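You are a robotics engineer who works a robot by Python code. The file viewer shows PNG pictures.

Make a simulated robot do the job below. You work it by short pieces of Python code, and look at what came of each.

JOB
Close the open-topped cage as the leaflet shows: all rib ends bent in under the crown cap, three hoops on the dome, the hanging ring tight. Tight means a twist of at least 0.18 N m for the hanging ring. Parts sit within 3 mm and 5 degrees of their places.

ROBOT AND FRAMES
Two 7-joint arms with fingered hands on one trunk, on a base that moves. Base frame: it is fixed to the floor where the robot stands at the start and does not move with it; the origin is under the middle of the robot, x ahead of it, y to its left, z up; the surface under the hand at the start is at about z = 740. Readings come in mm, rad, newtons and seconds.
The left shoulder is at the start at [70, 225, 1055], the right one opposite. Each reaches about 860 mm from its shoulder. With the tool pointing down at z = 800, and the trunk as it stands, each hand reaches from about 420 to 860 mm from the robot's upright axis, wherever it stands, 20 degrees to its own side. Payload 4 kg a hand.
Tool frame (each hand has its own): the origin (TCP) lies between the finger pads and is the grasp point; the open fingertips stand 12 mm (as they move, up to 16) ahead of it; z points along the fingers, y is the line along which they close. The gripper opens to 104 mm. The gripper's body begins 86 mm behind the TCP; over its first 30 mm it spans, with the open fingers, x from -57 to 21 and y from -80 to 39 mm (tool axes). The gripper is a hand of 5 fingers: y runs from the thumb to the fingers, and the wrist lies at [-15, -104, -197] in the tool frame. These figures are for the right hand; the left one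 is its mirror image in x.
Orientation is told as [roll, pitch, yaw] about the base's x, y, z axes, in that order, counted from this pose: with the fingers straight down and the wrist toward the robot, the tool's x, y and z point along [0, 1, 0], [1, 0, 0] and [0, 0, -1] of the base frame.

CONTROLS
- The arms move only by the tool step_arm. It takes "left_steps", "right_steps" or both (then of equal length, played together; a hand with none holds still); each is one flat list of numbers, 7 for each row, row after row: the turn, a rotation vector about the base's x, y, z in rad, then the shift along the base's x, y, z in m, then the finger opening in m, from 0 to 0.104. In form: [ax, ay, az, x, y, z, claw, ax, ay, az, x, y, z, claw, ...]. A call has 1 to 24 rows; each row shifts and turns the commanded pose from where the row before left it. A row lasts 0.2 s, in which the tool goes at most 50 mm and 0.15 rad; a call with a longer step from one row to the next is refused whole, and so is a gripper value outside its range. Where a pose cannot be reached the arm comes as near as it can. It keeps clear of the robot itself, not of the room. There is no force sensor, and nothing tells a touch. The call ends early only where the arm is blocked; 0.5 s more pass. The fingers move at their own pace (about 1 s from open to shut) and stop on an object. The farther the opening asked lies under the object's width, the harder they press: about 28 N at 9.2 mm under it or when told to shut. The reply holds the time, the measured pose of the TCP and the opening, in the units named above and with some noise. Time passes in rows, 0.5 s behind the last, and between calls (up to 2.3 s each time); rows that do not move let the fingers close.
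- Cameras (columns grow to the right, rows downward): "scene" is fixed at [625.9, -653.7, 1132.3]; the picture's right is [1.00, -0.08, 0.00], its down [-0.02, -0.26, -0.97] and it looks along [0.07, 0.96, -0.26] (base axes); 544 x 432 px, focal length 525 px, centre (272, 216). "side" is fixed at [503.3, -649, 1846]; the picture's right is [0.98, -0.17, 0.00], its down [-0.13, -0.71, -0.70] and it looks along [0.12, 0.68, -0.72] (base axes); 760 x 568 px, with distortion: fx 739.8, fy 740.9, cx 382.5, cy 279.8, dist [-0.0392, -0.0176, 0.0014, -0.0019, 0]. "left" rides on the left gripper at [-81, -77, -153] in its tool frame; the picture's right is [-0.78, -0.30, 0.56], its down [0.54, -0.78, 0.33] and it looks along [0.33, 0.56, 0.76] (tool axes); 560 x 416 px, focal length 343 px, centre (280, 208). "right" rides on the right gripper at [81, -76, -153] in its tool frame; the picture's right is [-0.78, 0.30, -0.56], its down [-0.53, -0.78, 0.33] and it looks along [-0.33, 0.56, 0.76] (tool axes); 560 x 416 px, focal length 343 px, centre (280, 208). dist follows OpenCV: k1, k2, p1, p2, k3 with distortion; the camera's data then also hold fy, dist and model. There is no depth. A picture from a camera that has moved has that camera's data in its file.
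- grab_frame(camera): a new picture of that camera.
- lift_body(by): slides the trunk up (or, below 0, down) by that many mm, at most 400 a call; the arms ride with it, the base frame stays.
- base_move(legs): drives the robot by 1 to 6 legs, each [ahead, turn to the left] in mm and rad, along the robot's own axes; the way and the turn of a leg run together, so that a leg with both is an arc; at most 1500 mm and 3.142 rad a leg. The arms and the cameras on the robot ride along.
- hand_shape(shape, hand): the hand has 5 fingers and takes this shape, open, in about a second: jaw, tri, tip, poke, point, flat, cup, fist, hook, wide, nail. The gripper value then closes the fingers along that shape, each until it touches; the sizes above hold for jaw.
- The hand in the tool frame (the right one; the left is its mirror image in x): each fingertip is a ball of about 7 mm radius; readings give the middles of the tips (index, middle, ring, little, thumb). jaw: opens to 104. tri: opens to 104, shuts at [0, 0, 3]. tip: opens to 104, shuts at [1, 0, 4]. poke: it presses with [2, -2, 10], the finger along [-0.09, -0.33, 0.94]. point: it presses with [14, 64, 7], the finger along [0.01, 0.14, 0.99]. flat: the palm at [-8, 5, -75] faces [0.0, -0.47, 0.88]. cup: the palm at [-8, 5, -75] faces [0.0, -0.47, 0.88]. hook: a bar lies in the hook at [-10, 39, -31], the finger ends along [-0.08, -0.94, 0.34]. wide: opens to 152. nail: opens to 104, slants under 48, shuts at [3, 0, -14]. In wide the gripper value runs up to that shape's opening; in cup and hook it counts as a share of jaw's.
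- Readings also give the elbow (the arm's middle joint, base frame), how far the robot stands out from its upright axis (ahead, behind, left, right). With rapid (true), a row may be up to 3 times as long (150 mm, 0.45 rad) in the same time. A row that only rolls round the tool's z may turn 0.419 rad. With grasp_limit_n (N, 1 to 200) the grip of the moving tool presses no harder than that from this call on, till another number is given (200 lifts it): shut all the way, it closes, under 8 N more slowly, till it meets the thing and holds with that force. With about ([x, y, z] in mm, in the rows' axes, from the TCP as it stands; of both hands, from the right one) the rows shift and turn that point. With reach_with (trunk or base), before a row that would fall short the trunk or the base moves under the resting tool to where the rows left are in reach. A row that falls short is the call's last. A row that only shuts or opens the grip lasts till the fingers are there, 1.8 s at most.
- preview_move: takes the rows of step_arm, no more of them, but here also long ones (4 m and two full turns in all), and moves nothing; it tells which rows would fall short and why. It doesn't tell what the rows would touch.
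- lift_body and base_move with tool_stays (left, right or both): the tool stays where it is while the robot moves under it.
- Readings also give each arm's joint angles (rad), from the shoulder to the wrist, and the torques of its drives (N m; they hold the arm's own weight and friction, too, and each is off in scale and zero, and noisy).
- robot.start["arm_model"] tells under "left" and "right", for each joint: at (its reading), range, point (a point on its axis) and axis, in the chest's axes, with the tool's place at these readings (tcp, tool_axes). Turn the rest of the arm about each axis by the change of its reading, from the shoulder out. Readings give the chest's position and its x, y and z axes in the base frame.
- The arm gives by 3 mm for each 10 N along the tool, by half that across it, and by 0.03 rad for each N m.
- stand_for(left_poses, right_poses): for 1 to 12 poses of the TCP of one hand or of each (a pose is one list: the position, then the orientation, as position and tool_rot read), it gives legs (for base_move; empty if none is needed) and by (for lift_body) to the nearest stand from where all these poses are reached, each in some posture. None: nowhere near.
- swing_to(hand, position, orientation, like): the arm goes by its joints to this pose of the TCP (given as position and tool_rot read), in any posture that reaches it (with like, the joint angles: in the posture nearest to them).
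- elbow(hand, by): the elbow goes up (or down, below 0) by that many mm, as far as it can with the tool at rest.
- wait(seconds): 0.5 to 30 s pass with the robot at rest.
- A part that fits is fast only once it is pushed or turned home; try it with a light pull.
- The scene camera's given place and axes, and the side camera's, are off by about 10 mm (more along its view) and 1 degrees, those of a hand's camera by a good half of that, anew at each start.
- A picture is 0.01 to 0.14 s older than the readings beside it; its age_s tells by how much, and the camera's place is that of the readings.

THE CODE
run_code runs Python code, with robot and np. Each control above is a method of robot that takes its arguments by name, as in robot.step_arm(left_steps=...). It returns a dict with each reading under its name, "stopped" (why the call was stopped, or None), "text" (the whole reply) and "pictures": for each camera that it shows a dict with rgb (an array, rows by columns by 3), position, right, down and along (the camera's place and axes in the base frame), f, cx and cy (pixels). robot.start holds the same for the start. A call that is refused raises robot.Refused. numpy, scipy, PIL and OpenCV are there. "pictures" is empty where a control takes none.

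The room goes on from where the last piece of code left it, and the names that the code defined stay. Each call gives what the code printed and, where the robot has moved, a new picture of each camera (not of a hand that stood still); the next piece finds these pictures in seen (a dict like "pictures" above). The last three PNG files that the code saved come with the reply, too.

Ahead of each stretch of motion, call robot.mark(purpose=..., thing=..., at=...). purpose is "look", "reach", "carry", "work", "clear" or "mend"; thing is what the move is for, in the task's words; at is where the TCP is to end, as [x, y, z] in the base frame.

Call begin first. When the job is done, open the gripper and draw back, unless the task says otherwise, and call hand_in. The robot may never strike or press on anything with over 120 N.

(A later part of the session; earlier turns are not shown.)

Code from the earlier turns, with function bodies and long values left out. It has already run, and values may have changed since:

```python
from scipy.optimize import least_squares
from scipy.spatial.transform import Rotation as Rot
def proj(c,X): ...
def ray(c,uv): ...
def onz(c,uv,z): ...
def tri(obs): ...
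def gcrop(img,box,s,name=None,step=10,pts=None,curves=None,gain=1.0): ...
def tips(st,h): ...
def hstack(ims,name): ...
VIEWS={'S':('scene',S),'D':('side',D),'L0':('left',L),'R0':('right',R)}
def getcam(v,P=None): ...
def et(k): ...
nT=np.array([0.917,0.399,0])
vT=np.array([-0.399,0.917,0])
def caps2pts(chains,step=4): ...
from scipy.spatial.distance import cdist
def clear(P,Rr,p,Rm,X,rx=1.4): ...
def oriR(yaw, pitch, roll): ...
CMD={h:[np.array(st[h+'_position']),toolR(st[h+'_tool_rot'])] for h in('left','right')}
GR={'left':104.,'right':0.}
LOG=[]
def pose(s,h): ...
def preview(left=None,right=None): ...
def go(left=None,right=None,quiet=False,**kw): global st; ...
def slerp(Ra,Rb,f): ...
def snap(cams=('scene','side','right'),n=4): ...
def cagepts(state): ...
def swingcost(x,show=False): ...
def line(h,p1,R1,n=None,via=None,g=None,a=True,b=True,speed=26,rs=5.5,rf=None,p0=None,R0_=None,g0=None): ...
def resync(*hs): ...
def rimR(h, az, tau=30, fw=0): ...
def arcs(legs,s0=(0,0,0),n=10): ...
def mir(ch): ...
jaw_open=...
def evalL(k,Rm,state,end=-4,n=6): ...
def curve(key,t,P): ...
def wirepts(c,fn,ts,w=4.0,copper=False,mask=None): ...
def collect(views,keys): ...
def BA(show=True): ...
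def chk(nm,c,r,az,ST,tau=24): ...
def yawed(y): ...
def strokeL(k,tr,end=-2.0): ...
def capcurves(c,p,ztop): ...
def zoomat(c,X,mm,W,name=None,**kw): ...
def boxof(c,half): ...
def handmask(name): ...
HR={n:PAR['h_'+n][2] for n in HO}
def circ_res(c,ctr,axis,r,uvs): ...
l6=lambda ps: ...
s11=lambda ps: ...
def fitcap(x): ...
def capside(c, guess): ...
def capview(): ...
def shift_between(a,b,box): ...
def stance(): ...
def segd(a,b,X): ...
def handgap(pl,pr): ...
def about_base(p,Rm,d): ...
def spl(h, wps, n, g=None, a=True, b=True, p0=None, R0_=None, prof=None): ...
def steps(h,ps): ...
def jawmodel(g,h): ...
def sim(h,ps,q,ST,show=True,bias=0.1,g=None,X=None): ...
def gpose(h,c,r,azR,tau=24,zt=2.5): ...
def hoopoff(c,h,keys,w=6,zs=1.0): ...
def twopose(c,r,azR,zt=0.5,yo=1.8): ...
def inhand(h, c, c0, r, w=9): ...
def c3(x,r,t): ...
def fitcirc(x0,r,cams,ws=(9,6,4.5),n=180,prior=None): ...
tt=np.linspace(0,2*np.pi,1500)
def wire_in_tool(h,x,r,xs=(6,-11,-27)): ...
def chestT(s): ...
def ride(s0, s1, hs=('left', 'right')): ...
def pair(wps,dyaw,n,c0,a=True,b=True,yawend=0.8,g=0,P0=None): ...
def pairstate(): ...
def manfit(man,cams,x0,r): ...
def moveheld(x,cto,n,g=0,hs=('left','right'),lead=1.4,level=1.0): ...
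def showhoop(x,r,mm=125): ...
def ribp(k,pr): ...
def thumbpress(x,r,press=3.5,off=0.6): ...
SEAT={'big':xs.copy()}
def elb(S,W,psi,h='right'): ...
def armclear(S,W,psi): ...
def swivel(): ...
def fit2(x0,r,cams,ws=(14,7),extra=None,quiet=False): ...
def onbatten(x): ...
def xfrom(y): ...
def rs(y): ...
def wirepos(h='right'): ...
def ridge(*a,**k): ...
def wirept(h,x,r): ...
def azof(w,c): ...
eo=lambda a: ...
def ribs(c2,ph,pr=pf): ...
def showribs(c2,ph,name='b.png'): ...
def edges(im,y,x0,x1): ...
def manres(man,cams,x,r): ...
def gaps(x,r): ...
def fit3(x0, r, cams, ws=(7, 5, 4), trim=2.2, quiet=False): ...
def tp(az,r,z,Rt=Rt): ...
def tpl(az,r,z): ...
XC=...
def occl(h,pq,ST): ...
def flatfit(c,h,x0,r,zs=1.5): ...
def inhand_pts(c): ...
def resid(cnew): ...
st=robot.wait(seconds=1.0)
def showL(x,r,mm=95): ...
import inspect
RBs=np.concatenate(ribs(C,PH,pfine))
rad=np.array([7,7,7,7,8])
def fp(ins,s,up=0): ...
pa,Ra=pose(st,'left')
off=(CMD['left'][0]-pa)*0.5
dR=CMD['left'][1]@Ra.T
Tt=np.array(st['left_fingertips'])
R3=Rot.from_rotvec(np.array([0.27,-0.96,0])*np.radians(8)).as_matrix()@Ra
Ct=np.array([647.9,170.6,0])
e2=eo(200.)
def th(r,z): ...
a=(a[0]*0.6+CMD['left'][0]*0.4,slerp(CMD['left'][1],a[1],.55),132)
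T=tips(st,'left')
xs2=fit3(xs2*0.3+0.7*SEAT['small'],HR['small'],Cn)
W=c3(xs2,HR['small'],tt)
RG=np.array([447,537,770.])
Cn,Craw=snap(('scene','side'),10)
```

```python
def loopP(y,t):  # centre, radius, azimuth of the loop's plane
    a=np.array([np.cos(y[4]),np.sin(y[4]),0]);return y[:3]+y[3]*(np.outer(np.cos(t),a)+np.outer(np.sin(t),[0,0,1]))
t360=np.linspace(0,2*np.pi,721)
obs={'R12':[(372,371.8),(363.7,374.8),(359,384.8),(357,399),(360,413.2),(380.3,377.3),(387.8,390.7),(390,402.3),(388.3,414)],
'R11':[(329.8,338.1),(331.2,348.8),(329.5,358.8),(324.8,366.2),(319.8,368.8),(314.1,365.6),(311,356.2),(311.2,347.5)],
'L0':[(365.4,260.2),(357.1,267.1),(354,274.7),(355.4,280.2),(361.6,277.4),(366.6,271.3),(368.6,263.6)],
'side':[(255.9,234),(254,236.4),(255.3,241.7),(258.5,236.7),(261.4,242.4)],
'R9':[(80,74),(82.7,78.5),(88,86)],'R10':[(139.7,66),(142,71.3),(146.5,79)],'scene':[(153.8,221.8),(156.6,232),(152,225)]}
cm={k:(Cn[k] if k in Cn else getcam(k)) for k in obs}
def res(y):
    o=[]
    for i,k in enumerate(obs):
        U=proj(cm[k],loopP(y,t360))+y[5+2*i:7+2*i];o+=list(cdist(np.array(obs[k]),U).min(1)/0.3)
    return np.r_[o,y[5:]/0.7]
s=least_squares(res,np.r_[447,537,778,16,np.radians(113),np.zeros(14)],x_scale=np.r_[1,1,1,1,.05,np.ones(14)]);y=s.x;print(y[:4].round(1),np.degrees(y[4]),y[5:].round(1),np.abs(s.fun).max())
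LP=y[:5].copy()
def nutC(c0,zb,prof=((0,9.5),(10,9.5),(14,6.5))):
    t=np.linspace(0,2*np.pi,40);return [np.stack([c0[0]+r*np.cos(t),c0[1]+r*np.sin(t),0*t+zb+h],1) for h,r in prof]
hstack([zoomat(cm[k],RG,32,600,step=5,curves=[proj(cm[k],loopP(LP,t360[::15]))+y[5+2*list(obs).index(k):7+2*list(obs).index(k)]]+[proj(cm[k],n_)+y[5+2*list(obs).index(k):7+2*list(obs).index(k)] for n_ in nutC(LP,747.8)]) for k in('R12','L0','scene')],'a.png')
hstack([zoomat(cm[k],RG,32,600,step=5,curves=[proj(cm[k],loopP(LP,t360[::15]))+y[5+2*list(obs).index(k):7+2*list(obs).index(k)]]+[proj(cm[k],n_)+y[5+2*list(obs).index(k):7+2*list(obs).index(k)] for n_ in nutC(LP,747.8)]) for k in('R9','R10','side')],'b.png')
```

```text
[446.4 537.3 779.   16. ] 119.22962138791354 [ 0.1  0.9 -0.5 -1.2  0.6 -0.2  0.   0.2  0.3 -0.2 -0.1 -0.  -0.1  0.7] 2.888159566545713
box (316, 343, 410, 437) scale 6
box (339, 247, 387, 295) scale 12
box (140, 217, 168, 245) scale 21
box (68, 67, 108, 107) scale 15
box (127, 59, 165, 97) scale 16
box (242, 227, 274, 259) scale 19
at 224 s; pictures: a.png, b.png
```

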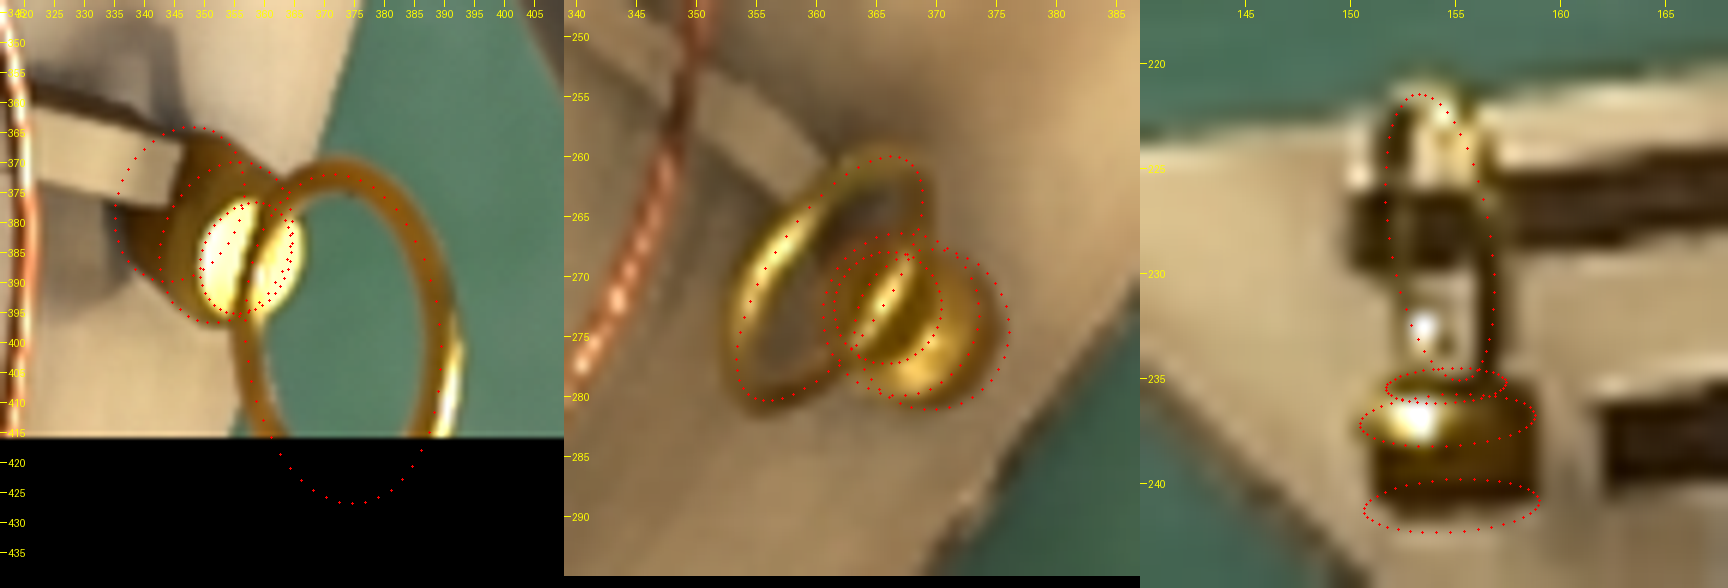

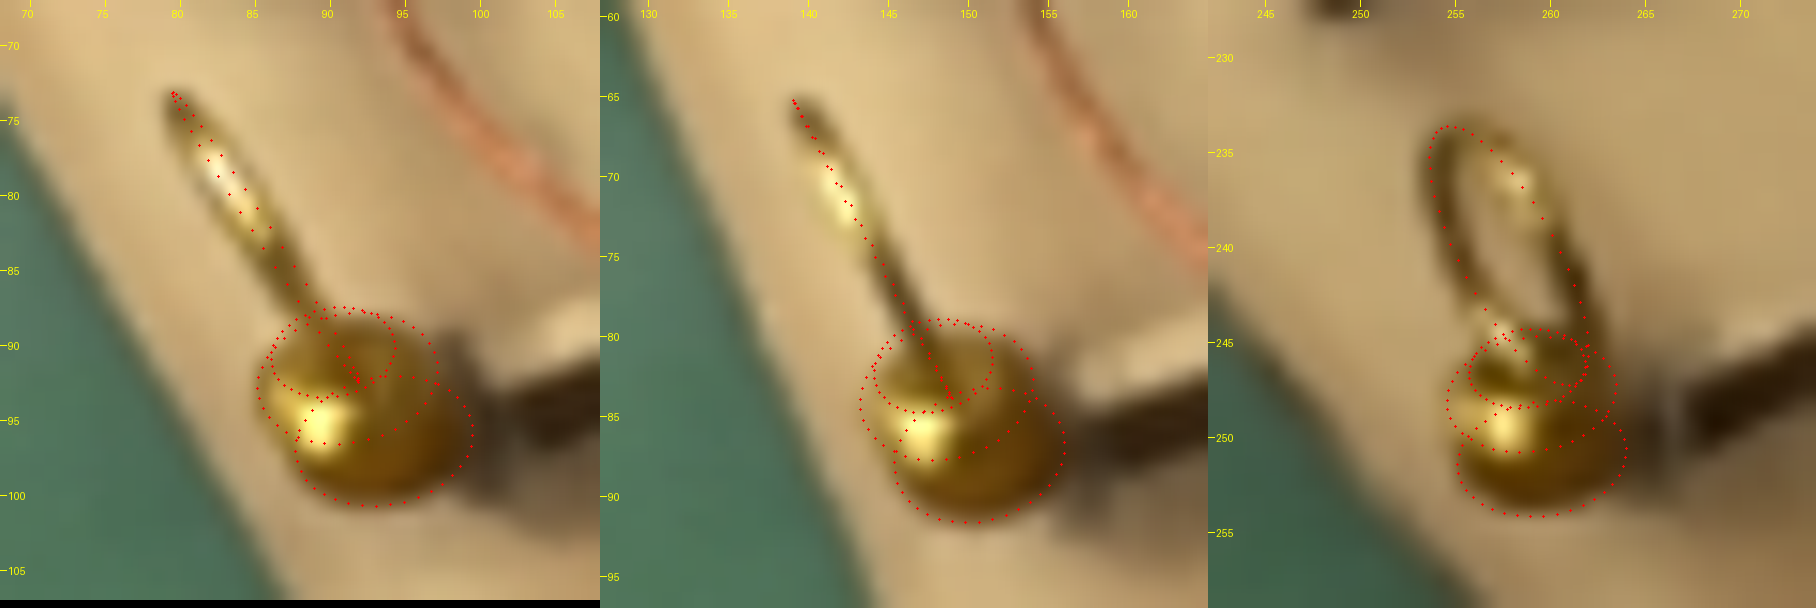

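```python
for g in(0,13,30):
    P_,r_=jawmodel(g,'left');print(g,len(P_))
print(st['right_fingertips'])
Cr,_=snap(('right','scene','side'),4)
hstack([gcrop(Cr['right']['rgb'],(150,120,450,416),3,None,step=20,gain=1.6),zoomat(Cr['side'],np.array(st['right_position'])+[0,0,30],70,800,gain=1.6)],'a.png')
shapes={}
for s_ in LOG:
    for h in('left','right'):
        k=(h,s_[h+'_shape'],int(round(s_[h+'_grip_width']/4)*4))
        shapes[k]=(s_[h+'_grip_width'],s_[h+'_fingertips'])
for k in sorted(shapes):
    if k[2]<=40:print(k,shapes[k])
```

```text
0 135
13 133
30 132
[[5.5, 14.3, 4.3], [-11.2, 13.3, 3.7], [-26.9, 14.6, 0.1], [-41.7, 15.6, -12.6], [0.2, -14.6, 3.3]]
box (412, 341, 508, 437) scale 8
('left', 'jaw', 0) (0.0, [[-5.5, 6.2, 4.2], [10.9, 4.6, 3.3], [28.0, 3.6, 0.7], [44.1, 6.5, -11.8], [-1.9, -3.7, 1.8]])
('left', 'jaw', 8) (6.1, [[-6.1, 7.6, 2.4], [11.3, 8.7, 2.8], [27.9, 5.1, -0.4], [42.2, 6.8, -11.8], [-1.5, -5.5, 0.7]])
('left', 'jaw', 12) (12.1, [[-5.8, 12.5, 4.6], [11.4, 14.5, 3.6], [28.3, 13.8, 0.7], [42.7, 16.0, -13.0], [-0.1, -14.9, 3.7]])
('left', 'jaw', 16) (14.4, [[-6.2, 13.4, 3.4], [11.1, 13.5, 4.1], [27.0, 14.1, 0.4], [43.5, 14.7, -11.8], [-0.1, -14.1, 1.7]])
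('left', 'jaw', 20) (19.8, [[-5.4, 16.7, 4.2], [11.3, 16.7, 3.5], [27.7, 16.8, -0.4], [43.3, 20.8, -11.4], [-0.3, -19.2, 3.1]])
('left', 'jaw', 24) (22.5, [[-5.4, 16.7, 4.2], [11.3, 16.7, 3.5], [27.7, 16.8, -0.4], [43.3, 20.8, -11.4], [-0.8, -23.5, 2.8]])
('left', 'jaw', 28) (29.2, [[-6.6, 22.7, 4.7], [10.8, 22.1, 4.0], [26.8, 23.2, -0.1], [43.6, 25.0, -11.6], [0.1, -22.4, 3.6]])
('left', 'jaw', 36) (35.6, [[-5.8, 25.1, 3.3], [10.6, 24.8, 4.1], [27.4, 26.1, -0.6], [42.7, 28.2, -11.9], [0.4, -26.0, 3.6]])
('left', 'jaw', 40) (41.0, [[-6.1, 27.0, 4.2], [10.1, 26.4, 3.7], [26.6, 28.1, -0.1], [43.1, 29.1, -11.8], [-0.1, -28.1, 2.3]])
('right', 'jaw', 0) (1.3, [[5.9, 6.9, 3.9], [-10.8, 6.9, 2.9], [-27.1, 2.7, -0.2], [-42.1, 4.6, -12.1], [1.3, -4.6, 2.2]])
('right', 'jaw', 4) (3.4, [[6.1, 7.5, 3.1], [-11.8, 8.4, 2.8], [-27.1, 2.7, -0.2], [-42.1, 6.9, -11.7], [0.7, -4.6, 0.9]])
('right', 'jaw', 8) (6.2, [[6.0, 8.2, 2.8], [-11.4, 9.2, 3.6], [-28.0, 6.3, -0.5], [-43.3, 7.4, -11.8], [1.4, -4.3, 1.0]])
('right', 'jaw', 12) (13.6, [[5.5, 14.3, 4.3], [-11.2, 13.3, 3.7], [-26.9, 14.6, 0.1], [-41.7, 15.6, -12.6], [0.2, -14.6, 3.3]])
('right', 'jaw', 16) (14.8, [[6.3, 15.2, 4.6], [-10.6, 14.9, 3.8], [-26.9, 16.5, 0.3], [-43.2, 17.9, -12.1], [0.3, -15.4, 2.8]])
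('right', 'point', 0) (0.0, [[14.4, 62.3, -0.6], [-8.6, -7.1, -55.9], [-25.5, -10.3, -63.0], [-37.1, -9.5, -67.1], [17.7, 29.7, -27.6]])
at 224 s; pictures: a.png
```

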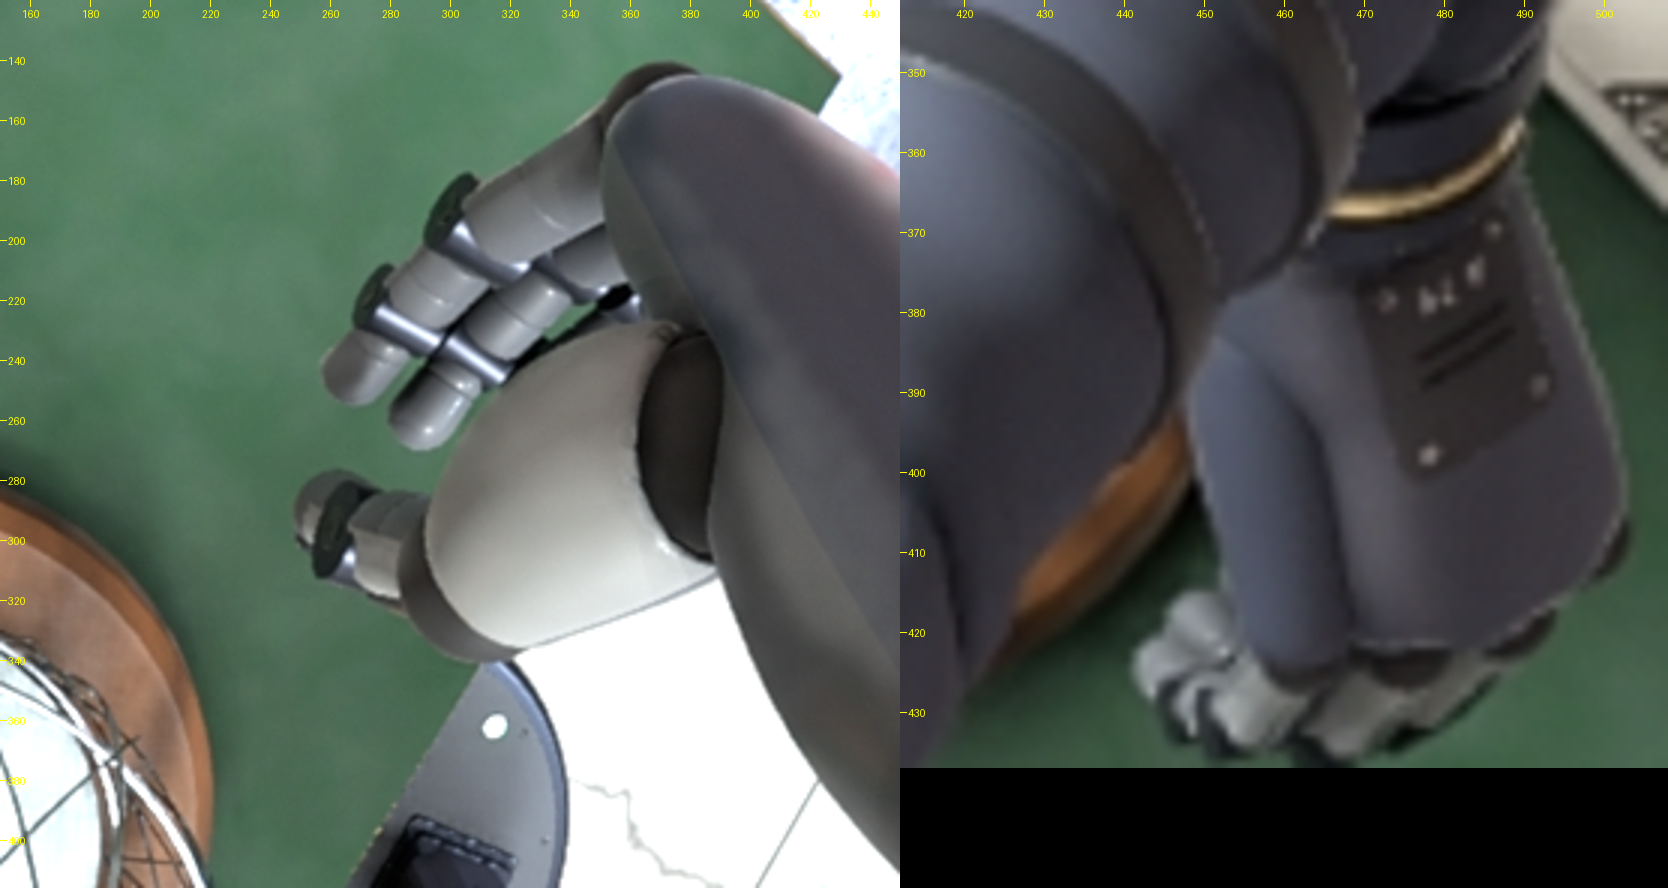

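```python
c=Cr['right'];pr,Rr=pose(st,'right')
def onx(uv,xv):
    o=Rr.T@(c['position']-pr);d=Rr.T@ray(c,uv);return (o+d*(xv-o[0])/d[0]).round(1)
for nm,uv,xv in(('idx tip',(268.5,243),5.7),('mid tip',(291,258.5),-11),('idx DIP hub',(273.5,217.5),13.5),('idx PIP hub',(300,190),14.5),('idx DIP mid',(286,225),5.7),('mid DIP mid',(308,240),-11),('thumb hub',(263.5,296.5),9),('thumb tip',(262,290),0)):
    print(nm,onx(uv,xv))
print(jaw_open)
```

```text
idx tip [ 5.7 16.1  2.6]
mid tip [-11.   14.2   0.7]
idx DIP hub [13.5 25.4 -9.1]
idx PIP hub [ 14.5  34.1 -32.5]
idx DIP mid [  5.7  23.9 -12. ]
mid DIP mid [-11.   23.5 -12.4]
thumb hub [  9.  -24.3 -22.3]
thumb tip [  0.  -12.3   1. ]
[[((9, 31, -78), 10), ((7, 52, -40), 8.5), ((6.2, 57, -22), 8)], [((-10, 33, -79), 10), ((-10, 58, -42), 8.5), ((-11, 61, -14), 7.7), ((-11, 59, 4.5), 7)], [((-27, 30, -80), 10), ((-28, 53, -43), 8.5), ((-28, 60, -17), 7.7), ((-28, 59.5, 0.3), 7)], [((-44, 21, -80), 10), ((-43, 41, -52), 8), ((-43, 52, -33), 7.5), ((-43, 57, -19), 7)], [((5, -35, -95), 18), ((2, -47, -52), 13), ((0, -55, -22), 9), ((0, -59, 2), 8)], [((-42, 20, -85), 14), ((-42, -50, -115), 18)], [((-26, 20, -85), 14), ((-26, -50, -115), 18)], [((-10, 20, -85), 14), ((-10, -50, -115), 18)], [((5, 20, -85), 14), ((5, -50, -115), 18)], [((-15, -60, -138), 40), ((-15, -104, -197), 45)], [((20, -76, -153), 15), ((81, -76, -153), 25)]]
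at 224 s; pictures: none, as the robot has not moved
```

```python
c=getcam('R12');sh=y[5:7]
for uv in((346.5,367),(344,377.5),(300,356.5),(300,367.5)):
    X=onz(c,np.array(uv)-sh,760);d=X[:2]-LP[:2];print(X.round(1),'n',(d@nT[:2]).round(1),'v',(d@vT[:2]).round(1))
c=getcam('L0');sh=y[9:11]
for uv in((361,260.5),(358,264),(335,240.5),(332,244)):
    X=onz(c,np.array(uv)-sh,760);d=X[:2]-LP[:2];print(X.round(1),'n',(d@nT[:2]).round(1),'v',(d@vT[:2]).round(1))
hstack([zoomat(getcam('R12'),np.r_[LP[:2],756],18,900,step=2,gain=1.6),zoomat(getcam('R8'),np.r_[LP[:2],756],22,900,step=2,gain=1.3)],'a.png')
print(st["left joints allow a turn about the tool's z of"],st['trunk travel left (down, up)'])
for j in robot.start['arm_model']['left']['joints'] if isinstance(robot.start['arm_model']['left'],dict) and 'joints' in robot.start['arm_model']['left'] else [robot.start['arm_model']['left']]:print(j)
```

```text
[462.  533.1 760. ] n 12.7 v -10.0
[458.3 539.5 760. ] n 11.8 v -2.7
[496.9 550.3 760. ] n 51.5 v -8.2
[491.6 555.4 760. ] n 48.6 v -1.4
[466.  536.4 760. ] n 17.7 v -8.6
[463.7 542.7 760. ] n 18.0 v -2.0
[514.3 559.1 760. ] n 70.9 v -7.1
[511.9 565.8 760. ] n 71.4 v -0.0
box (327, 356, 377, 406) scale 18
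box (21, 176, 49, 204) scale 32
[2.443, -0.698] [-696.0, 244.0]
{'at': [0.03089, 1.39365, 0.93532, 1.91567, 1.53729, -1.91271, 0.2131], 'range': [[-1.15192, 2.96706], [-0.40143, 2.56563], [-2.56563, 2.56563], [0.03491, 2.51327], [-2.86234, 2.86234], [-2.00713, 2.00713], [-3.00197, 3.00197]], 'point': [[69.8, 154.8, 0.1], [69.8, 224.8, 0.1], [70.4, 322.2, -17.3], [83.0, 552.5, -41.7], [139.9, 552.2, 42.0], [252.3, 510.1, 215.3], [285.4, 510.1, 171.4]], 'axis': [[0.0, -1.0, -0.0002], [0.9995, 0.0, 0.031], [-0.0055, -0.9844, 0.1759], [0.8226, -0.1045, -0.559], [-0.5333, 0.1995, -0.8221], [-0.1697, -0.9773, -0.127], [-0.6019, 0.0007, 0.7986]], 'slides': [False, False, False, False, False, False, False], 'tcp': [356.8, 495.0, 18.0], 'tool_axes': [[0.0008, 1.0, -0.0003], [1.0, -0.0008, 0.0001], [0.0001, -0.0003, -1.0]]}
at 224 s; pictures: a.png
```

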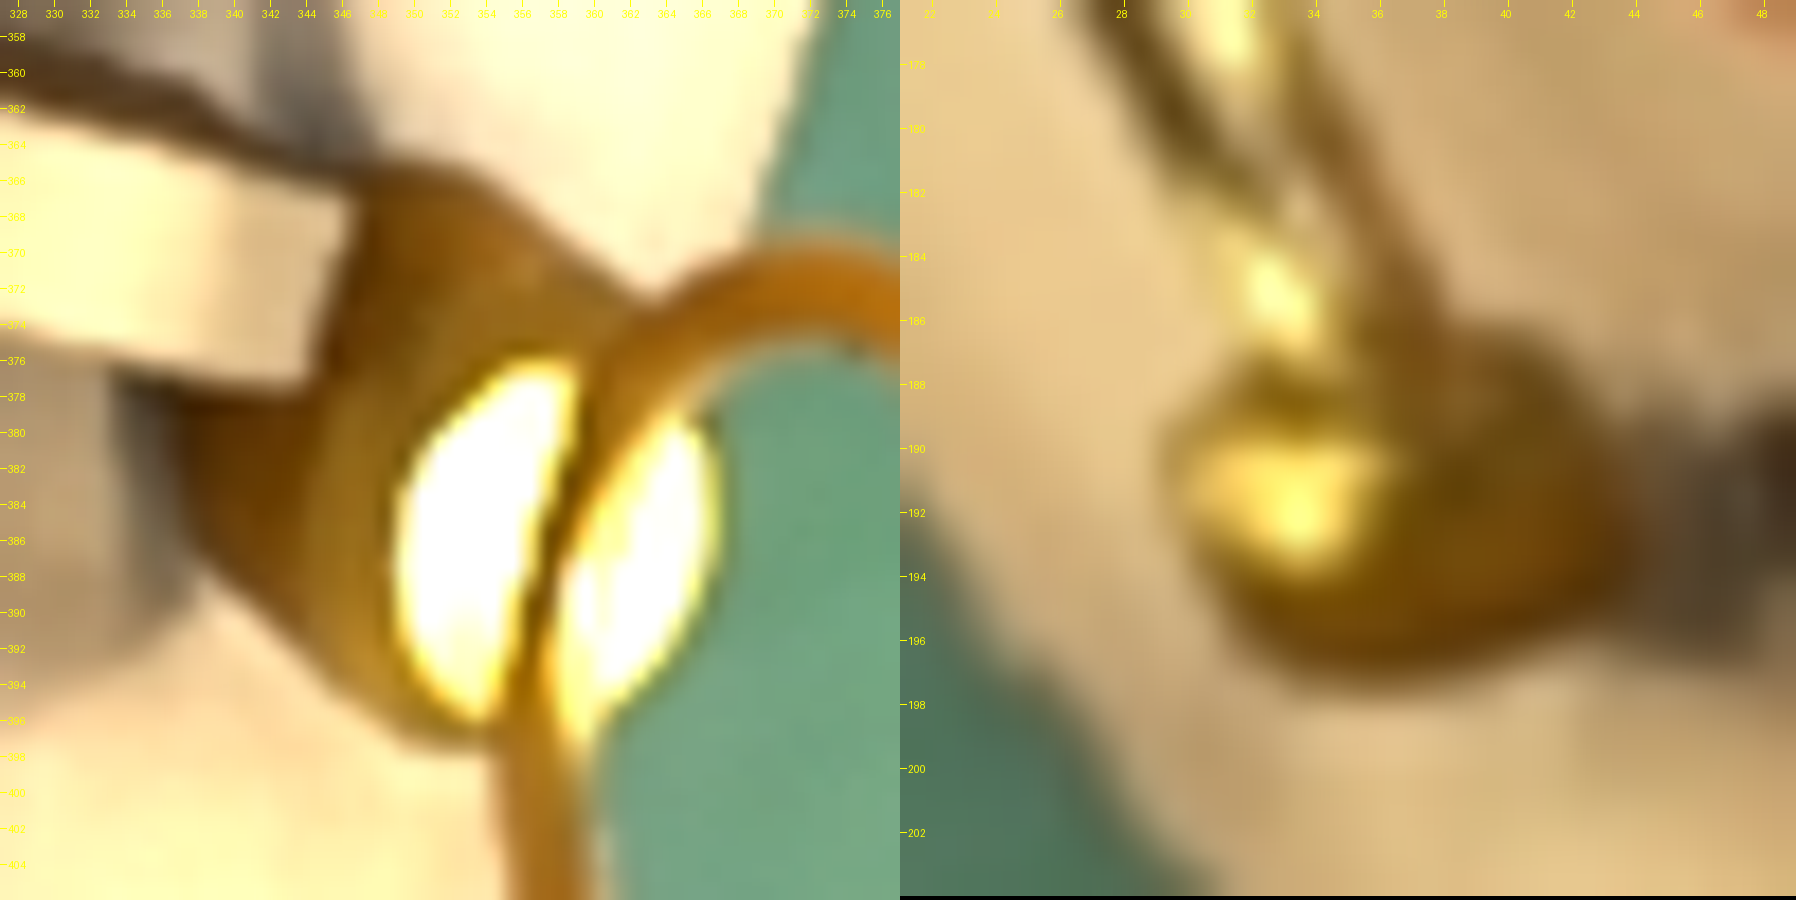

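```python
XC=np.vstack([XC,c3(np.r_[647.5,169.5,1025,0,0],HR['small'],tt[::8])])
ST=stance();q=np.array(st['left_joint angles'])
YG=79.
RGp=oriR(YG,0,0)
p0,R_0=CMD['left']
pre=np.r_[LP[:2],850]-RGp@np.array([2.5,0,0])
w=[(p0+7*e2+[0,0,3],R_0),(p0+9*e2+[0,0,30],R_0),(np.array([640,180,1110.]),oriR(18,0,0)),(np.array([590,290,1110.]),None),(np.array([490,470,990.]),None),(pre,RGp)]
pr_=np.r_[0.008,0.022,0.05,0.09,0.135,0.19,0.25,0.315,0.385,0.455,0.525,0.595,0.665,0.735,0.8,0.86,0.915,0.96,0.988,1]
ps=spl('left',w,20,g=132,prof=pr_)
ps=[(a,b,132 if i<7 else 104) for i,(a,b,_) in enumerate(ps)]
o=sim('left',ps,q,ST)
print(preview(left=ps))
qq=o[-1][0]
o2=sim('left',[(pre-[0,0,dz],RGp,28) for dz in(30,60,90)],qq,ST)
```

```text
0 [ 654.  166. 1031.] e 0 m 0.26 q [ 1.62 -0.14 -1.6   1.56  0.8  -1.46  1.6 ] hand 0 arm 140 elb [ 397.  444. 1216.]
1 [ 650.  164. 1038.] e 0 m 0.26 q [ 1.63 -0.14 -1.59  1.58  0.81 -1.47  1.6 ] hand 6 arm 149 elb [ 397.  444. 1220.]
2 [ 650.  164. 1055.] e 0 m 0.26 q [ 1.66 -0.14 -1.56  1.57  0.84 -1.48  1.59] hand 13 arm 162 elb [ 396.  443. 1230.]
3 [ 649.  167. 1080.] e 0 m 0.24 q [ 1.76 -0.16 -1.56  1.51  1.01 -1.48  1.54] hand 38 arm 183 elb [ 393.  437. 1262.]
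4 [ 642.  176. 1105.] e 0 m 0.24 q [ 1.88 -0.16 -1.57  1.43  1.21 -1.48  1.48] hand 61 arm 209 elb [ 385.  432. 1297.]
5 [ 629.  202. 1122.] e 0 m 0.3 q [ 1.95 -0.1  -1.6   1.48  1.31 -1.5   1.52] hand 76 arm 229 elb [ 373.  448. 1320.]
6 [ 614.  235. 1123.] e 0 m 0.39 q [ 1.99 -0.01 -1.63  1.58  1.34 -1.51  1.6 ] hand 92 arm 238 elb [ 359.  473. 1332.]
7 [ 598.  272. 1115.] e 0 m 0.48 q [ 2.01  0.08 -1.68  1.68  1.35 -1.51  1.68] hand 103 arm 243 elb [ 344.  499. 1339.]
8 [ 581.  309. 1103.] e 0 m 0.48 q [ 2.02  0.17 -1.72  1.78  1.35 -1.52  1.77] hand 118 arm 247 elb [ 327.  525. 1341.]
9 [ 563.  346. 1088.] e 0 m 0.47 q [ 2.02  0.26 -1.77  1.88  1.34 -1.54  1.85] hand 134 arm 252 elb [ 311.  550. 1338.]
10 [ 544.  380. 1070.] e 0 m 0.46 q [ 2.01  0.34 -1.82  1.96  1.31 -1.55  1.93] hand 153 arm 254 elb [ 295.  572. 1331.]
11 [ 525.  412. 1048.] e 0 m 0.45 q [ 1.99  0.42 -1.87  2.03  1.27 -1.56  2.01] hand 169 arm 254 elb [ 280.  592. 1322.]
12 [ 507.  442. 1022.] e 0 m 0.43 q [ 1.97  0.49 -1.93  2.08  1.22 -1.56  2.09] hand 184 arm 254 elb [ 266.  610. 1309.]
13 [491. 468. 992.] e 0 m 0.4 q [ 1.92  0.55 -1.99  2.12  1.16 -1.57  2.17] hand 185 arm 251 elb [ 255.  624. 1293.]
14 [478. 489. 960.] e 0 m 0.39 q [ 1.86  0.59 -2.04  2.12  1.09 -1.57  2.24] hand 183 arm 245 elb [ 249.  634. 1272.]
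15 [468. 506. 928.] e 0 m 0.4 q [ 1.75  0.63 -2.03  2.11  1.01 -1.61  2.29] hand 183 arm 239 elb [ 243.  644. 1241.]
16 [460. 519. 898.] e 0 m 0.38 q [ 1.64  0.66 -2.01  2.08  0.93 -1.63  2.33] hand 182 arm 231 elb [ 237.  650. 1212.]
17 [454. 528. 873.] e 0 m 0.36 q [ 1.55  0.68 -1.99  2.05  0.88 -1.64  2.36] hand 183 arm 225 elb [ 232.  653. 1188.]
18 [450. 534. 857.] e 0 m 0.36 q [ 1.5   0.69 -1.97  2.02  0.84 -1.65  2.37] hand 186 arm 223 elb [ 228.  654. 1173.]
19 [449. 537. 850.] e 0 m 0.35 q [ 1.47  0.69 -1.96  2.01  0.83 -1.65  2.37] hand 188 arm 222 elb [ 226.  654. 1166.]
every row is in reach
0 [449. 537. 820.] e 0 m 0.36 q [ 1.36  0.69 -1.92  1.96  0.74 -1.65  2.36] hand 177 arm 214 elb [ 223.  651. 1137.]
1 [449. 537. 790.] e 0 m 0.37 q [ 1.24  0.68 -1.86  1.9   0.66 -1.64  2.33] hand 168 arm 203 elb [ 218.  646. 1108.]
2 [449. 537. 760.] e 0 m 0.39 q [ 1.13  0.67 -1.81  1.83  0.57 -1.62  2.31] hand 164 arm 194 elb [ 212.  638. 1080.]
at 224 s; pictures: scene, side
```

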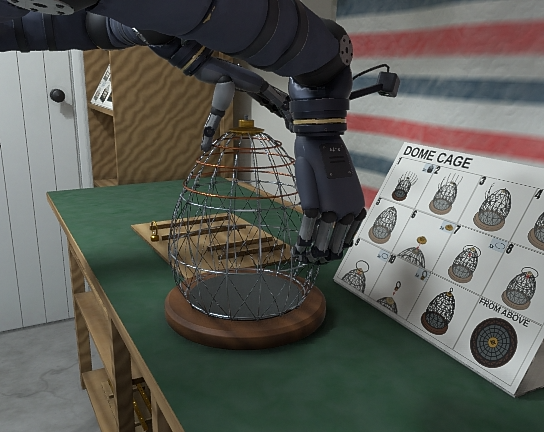

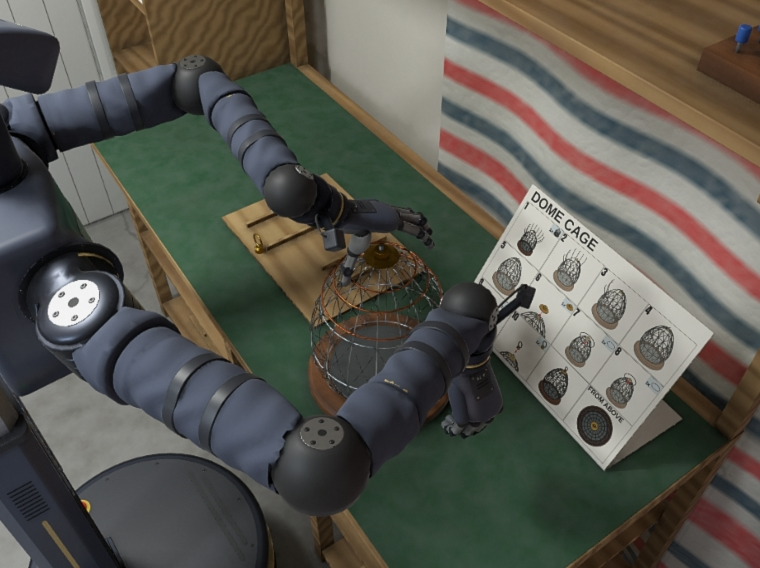

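```python
robot.mark(purpose='clear',thing='small hoop',at=[642,176,1105])
go(left=ps[:5])
Cn,Craw=snap(('scene','side','left'),6)
xs2=fit3(xs2,HR['small'],Cn);xm2=fit3(SEAT['mid'],HR['mid'],Cn);xb2=fit3(SEAT['big'],HR['big'],Cn)
VIEWS['L10']=('left',Craw['left']) if isinstance(VIEWS['L9'][1],dict) else None
showL(xs2,HR['small'])
```

```text
left t 225.3 pos [ 642.8  175.5 1103.7] err [ 0.35 -0.56 -1.19] rot err [-0.12 -0.06 -0.42] grip 131.5 
   q [1.789, -0.161, -1.492, 1.442, 1.117, -1.548, 1.447] tau [16.42, 1.53, 6.95, -1.81, -0.68, 0.3, 0.03]
fit [ 648.2  169.1 1024.9] [1.23 0.68] [('scene', 68), ('side', 94), ('left', 100)] [ 0.3 -1.1 -0.4]
fit [647.5 170.5 999.4] [-0.25 -0.12] [('scene', 92), ('side', 68), ('left', 104)] [ 0.5 -1.2 -1.4]
fit [648.7 169.7 962.2] [0.59 0.4 ] [('scene', 106), ('side', 60), ('left', 92)] [-0.4 -1.2 -0.1]
box (183, 81, 307, 205) scale 7
box (320, 205, 442, 327) scale 7
at 225 s; pictures: scene, left, side, a.png, b.png
```

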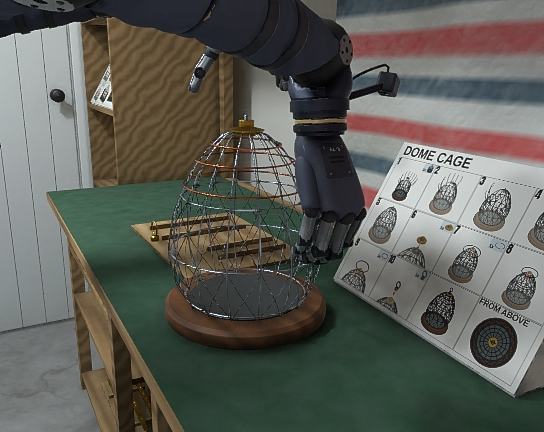

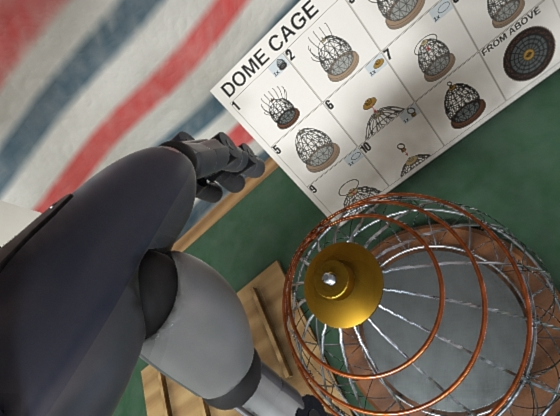

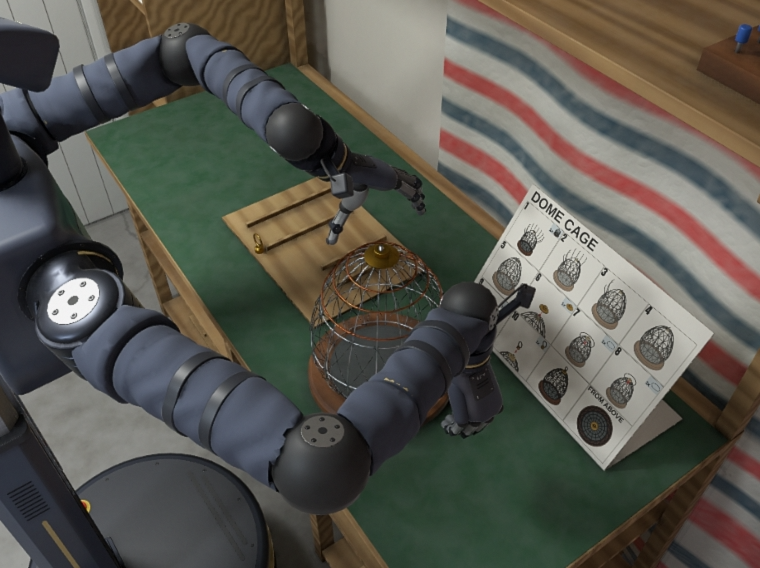

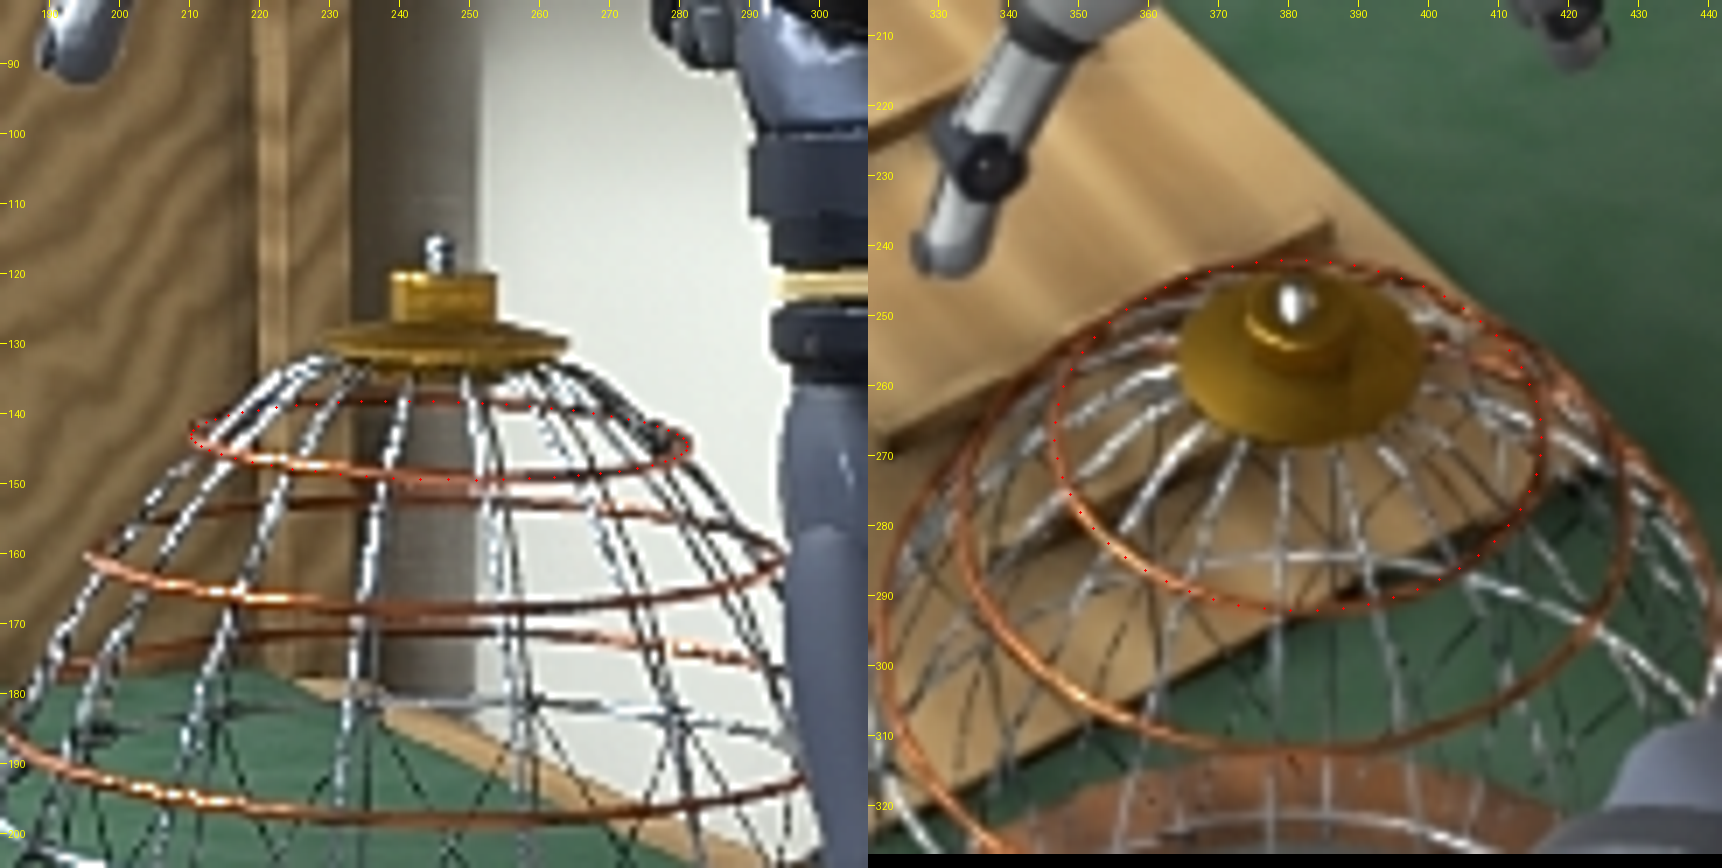

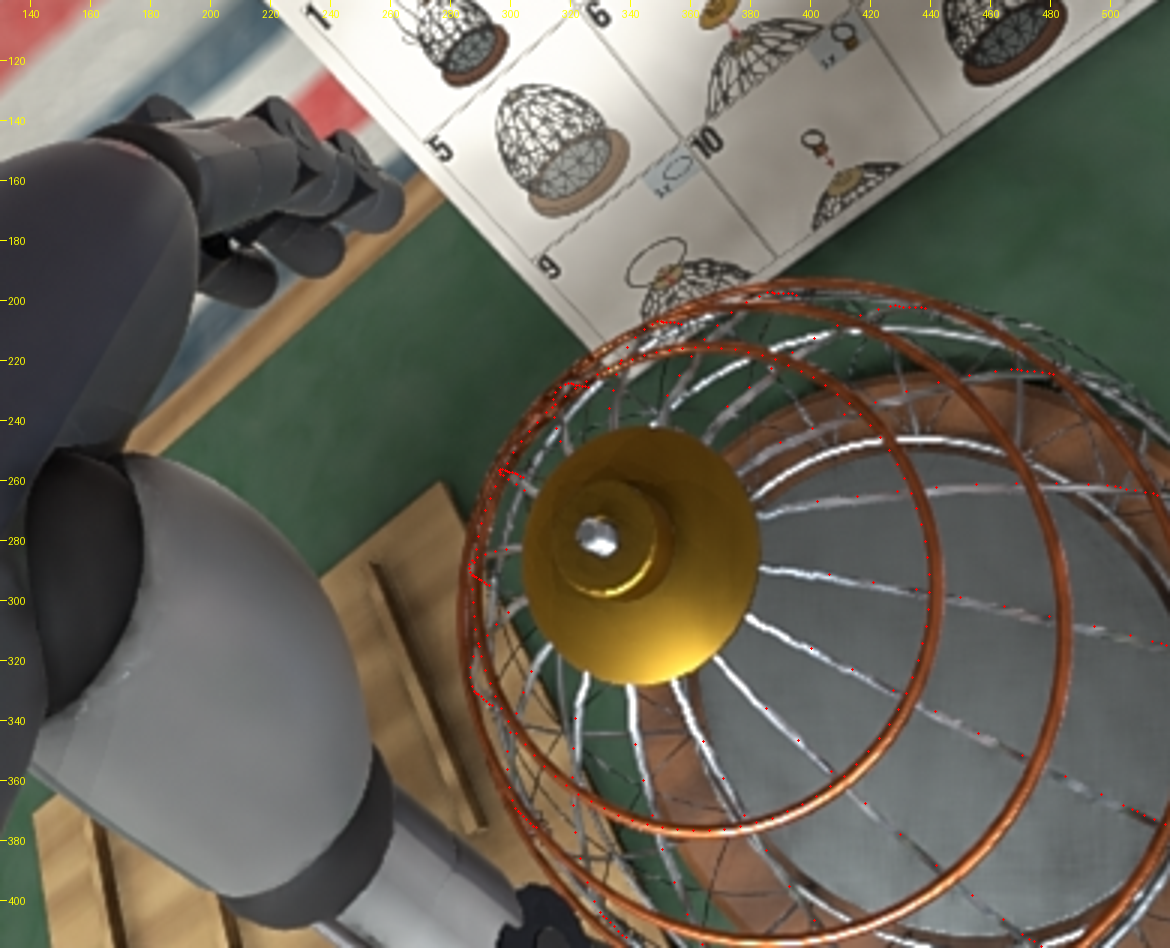

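```python
SEAT['small']=xs2.copy();xs_=xs2.copy();Lcrown=Cn['left'];refCrown={k:Cn[k] for k in('scene','side')}
print(tri([(Cn['left'],np.array([327.3,277.5])),(Cn['scene'],np.array([245.4,114.7])),(Cn['side'],np.array([380.6,246.6]))]))
robot.mark(purpose='reach',thing='hanging ring',at=[448.9,536.8,760])
w=[(np.array([590,290,1105.]),None),(np.array([490,470,990.]),None),(pre,RGp)]
ps=spl('left',w,17,g=104)
print(max(np.linalg.norm(ps[i+1][0]-ps[i][0]) for i in range(16)),preview(left=ps))
o=sim('left',ps,np.array(st['left_joint angles']),stance(),show=False)
go(left=ps)
st=robot.hand_shape(shape='tri',hand='left');LOG.append(st);GR['left']=104
print(st['left_fingertips'],st['left_grip_width'],st['left_position'])
Cn,Craw=snap(('scene','side','left'),4)
zoomat(Cn['left'],RG,45,900,'a.png',step=5,curves=[proj(Cn['left'],loopP(LP,t360[::15]))]+[proj(Cn['left'],n_) for n_ in nutC(LP,749.2,((0,9),(9,9),(13,6.6)))])
```

```text
(array([ 647.21,  167.91, 1069.19]), [array([-0. ,  0.6]), array([-0.1, -0. ]), array([ 0.3, -0. ])])
42.44159791683965 every row is in reach
left maxerr 0 min margin 0.28 hand [55, 61, 73, 89, 103, 122, 138, 157, 172, 184, 185, 184, 184, 182, 183, 185, 188] arm 212 q end [ 1.46  0.7  -1.96  2.    0.82 -1.65  2.37] elb [ 225.  653. 1166.]
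left t 229.3 pos [449.7 534.2 847.4] err [ 0.84 -2.61 -2.6 ] rot err [ 0.2  -0.16 -0.1 ] grip 101.3 
   q [1.421, 0.698, -1.923, 1.997, 0.791, -1.667, 2.354] tau [15.87, -0.21, 6.21, 1.9, -0.35, -0.8, 0.01]
[[-9.0, 57.8, 2.5], [8.8, 59.1, 4.3], [25.0, -8.0, -51.3], [35.5, -9.1, -56.6], [-0.4, -58.5, 2.0]] 103.1 [449.7, 533.9, 847.8]
box (280, 231, 408, 359) scale 7
at 230 s; pictures: scene, left, side, a.png
```

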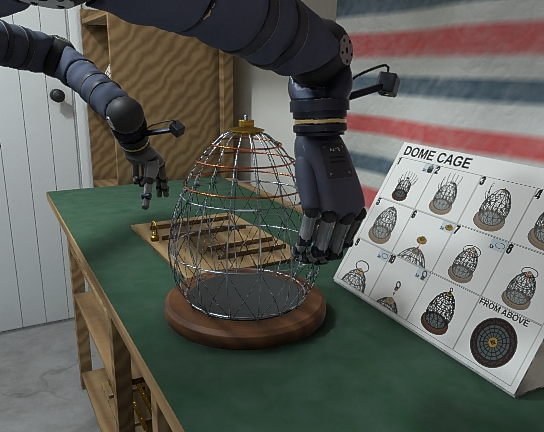

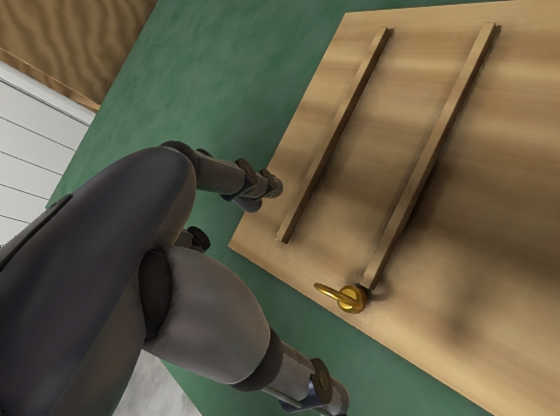

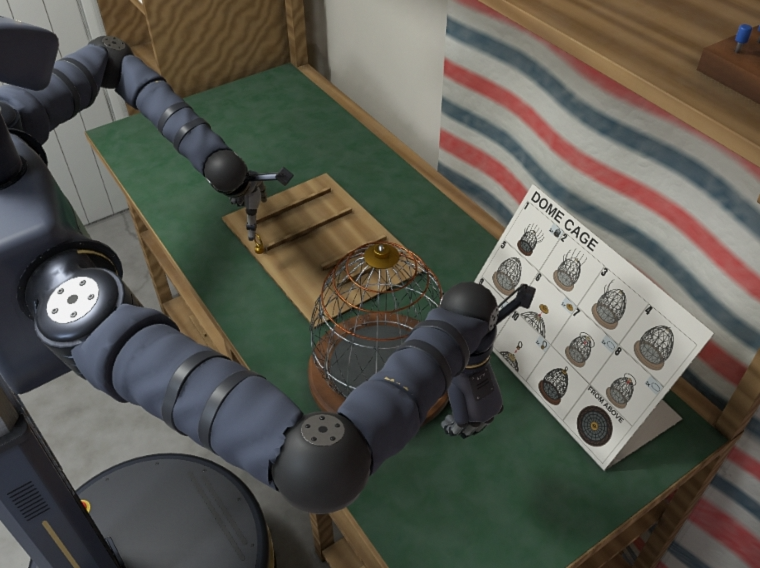

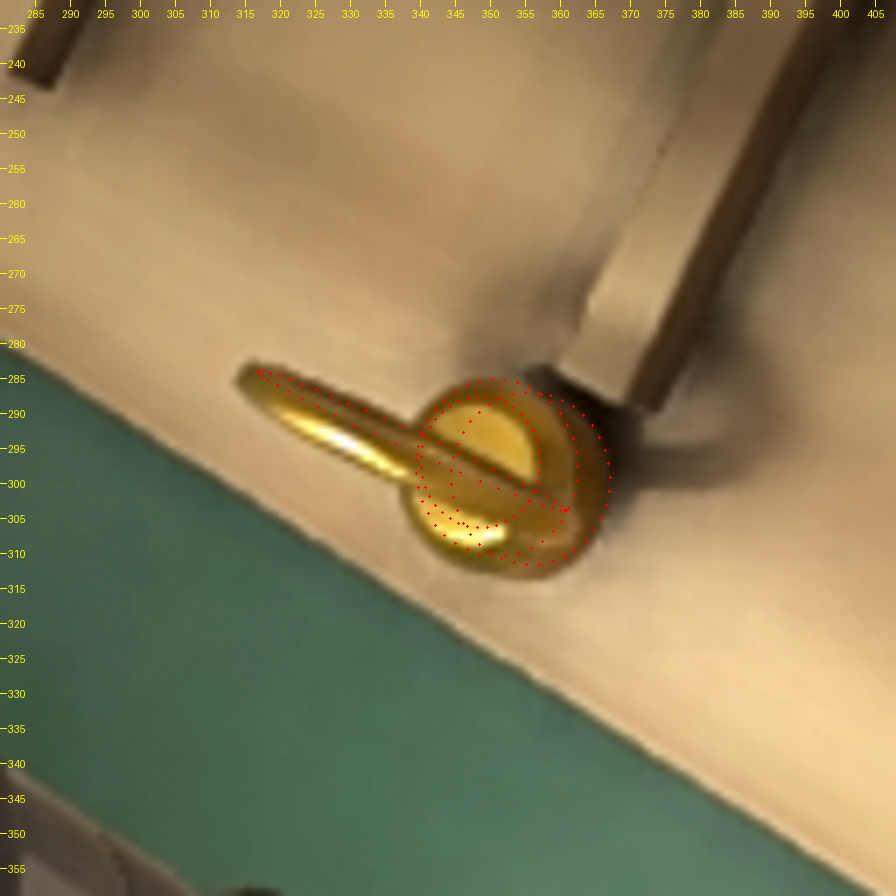

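```python
c=Cn['left'];Lpre=c
Nt=onz(c,np.array([348.2,298.3]),762.2);print('nut top',Nt)
for uv in((360,283),(369,289),(385,231),(395,231)):
    X=onz(c,np.array(uv),760.5);d=X[:2]-Nt[:2];print(X.round(1),'n',(d@nT[:2]).round(1),'v',(d@vT[:2]).round(1))
for z in(746,748,749,750):
    X=onz(c,np.array((373.5,289.5)),z);d=X[:2]-Nt[:2];print(z,'n',(d@nT[:2]).round(1),'v',(d@vT[:2]).round(1))
def triP(g,yf=None):
    # capsule axes in the tool frame, left hand, tri
    yv=g/2+7.3
    ch=[[((x_,yv,3.7),7),((x_,yv+9.5,-12.3),7.7),((x_,yv+19,-34),8.5)] for x_ in(-9,9)]+[[((0,-yv-.5,2.7),8),((0,-yv-10.5,-22.3),9)]]
    return caps2pts(ch,1)
bat=np.array([np.r_[Nt[:2],0]+nT*n_+vT*v_+[0,0,z_] for n_ in np.arange(13,50,1) for v_ in np.arange(-9,-1.4,1.5) for z_ in np.arange(749,761,1.9)])
LPh=LP.copy();LPh[:2]=Nt[:2]
for yaw in(72,75,78,81,84):
    Rm=oriR(yaw,0,0);p=np.r_[Nt[:2],749.2+7.6+3.7]-Rm@np.array([0,1.9,0]);o=[]
    for g in(15.5,26):
        P_,r_=triP(g);o+=[clear(P_,r_,p,Rm,bat,0).round(1),clear(P_,r_,p,Rm,loopP(LPh,t360),1.9).round(1)]
    print(yaw,o)
```

```text
nut top [445.61 536.69 762.2 ]
[458.9 540.4 760.5] n 13.7 v -1.9
[461.6 532.9 760.5] n 13.2 v -9.8
[497.  558.3 760.5] n 55.7 v -0.7
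[502.2 553.3 760.5] n 58.6 v -7.4
746 n 13.8 v -7.3
748 n 13.9 v -8.0
749 n 13.9 v -8.4
750 n 14.0 v -8.8
72 [np.float64(-1.6), np.float64(1.0), np.float64(2.3), np.float64(5.6)]
75 [np.float64(-0.8), np.float64(0.6), np.float64(3.3), np.float64(5.3)]
78 [np.float64(-0.0), np.float64(0.2), np.float64(4.3), np.float64(4.9)]
81 [np.float64(0.8), np.float64(-0.1), np.float64(5.2), np.float64(4.5)]
84 [np.float64(1.5), np.float64(-0.4), np.float64(6.1), np.float64(4.1)]
at 230 s; pictures: none, as the robot has not moved
```

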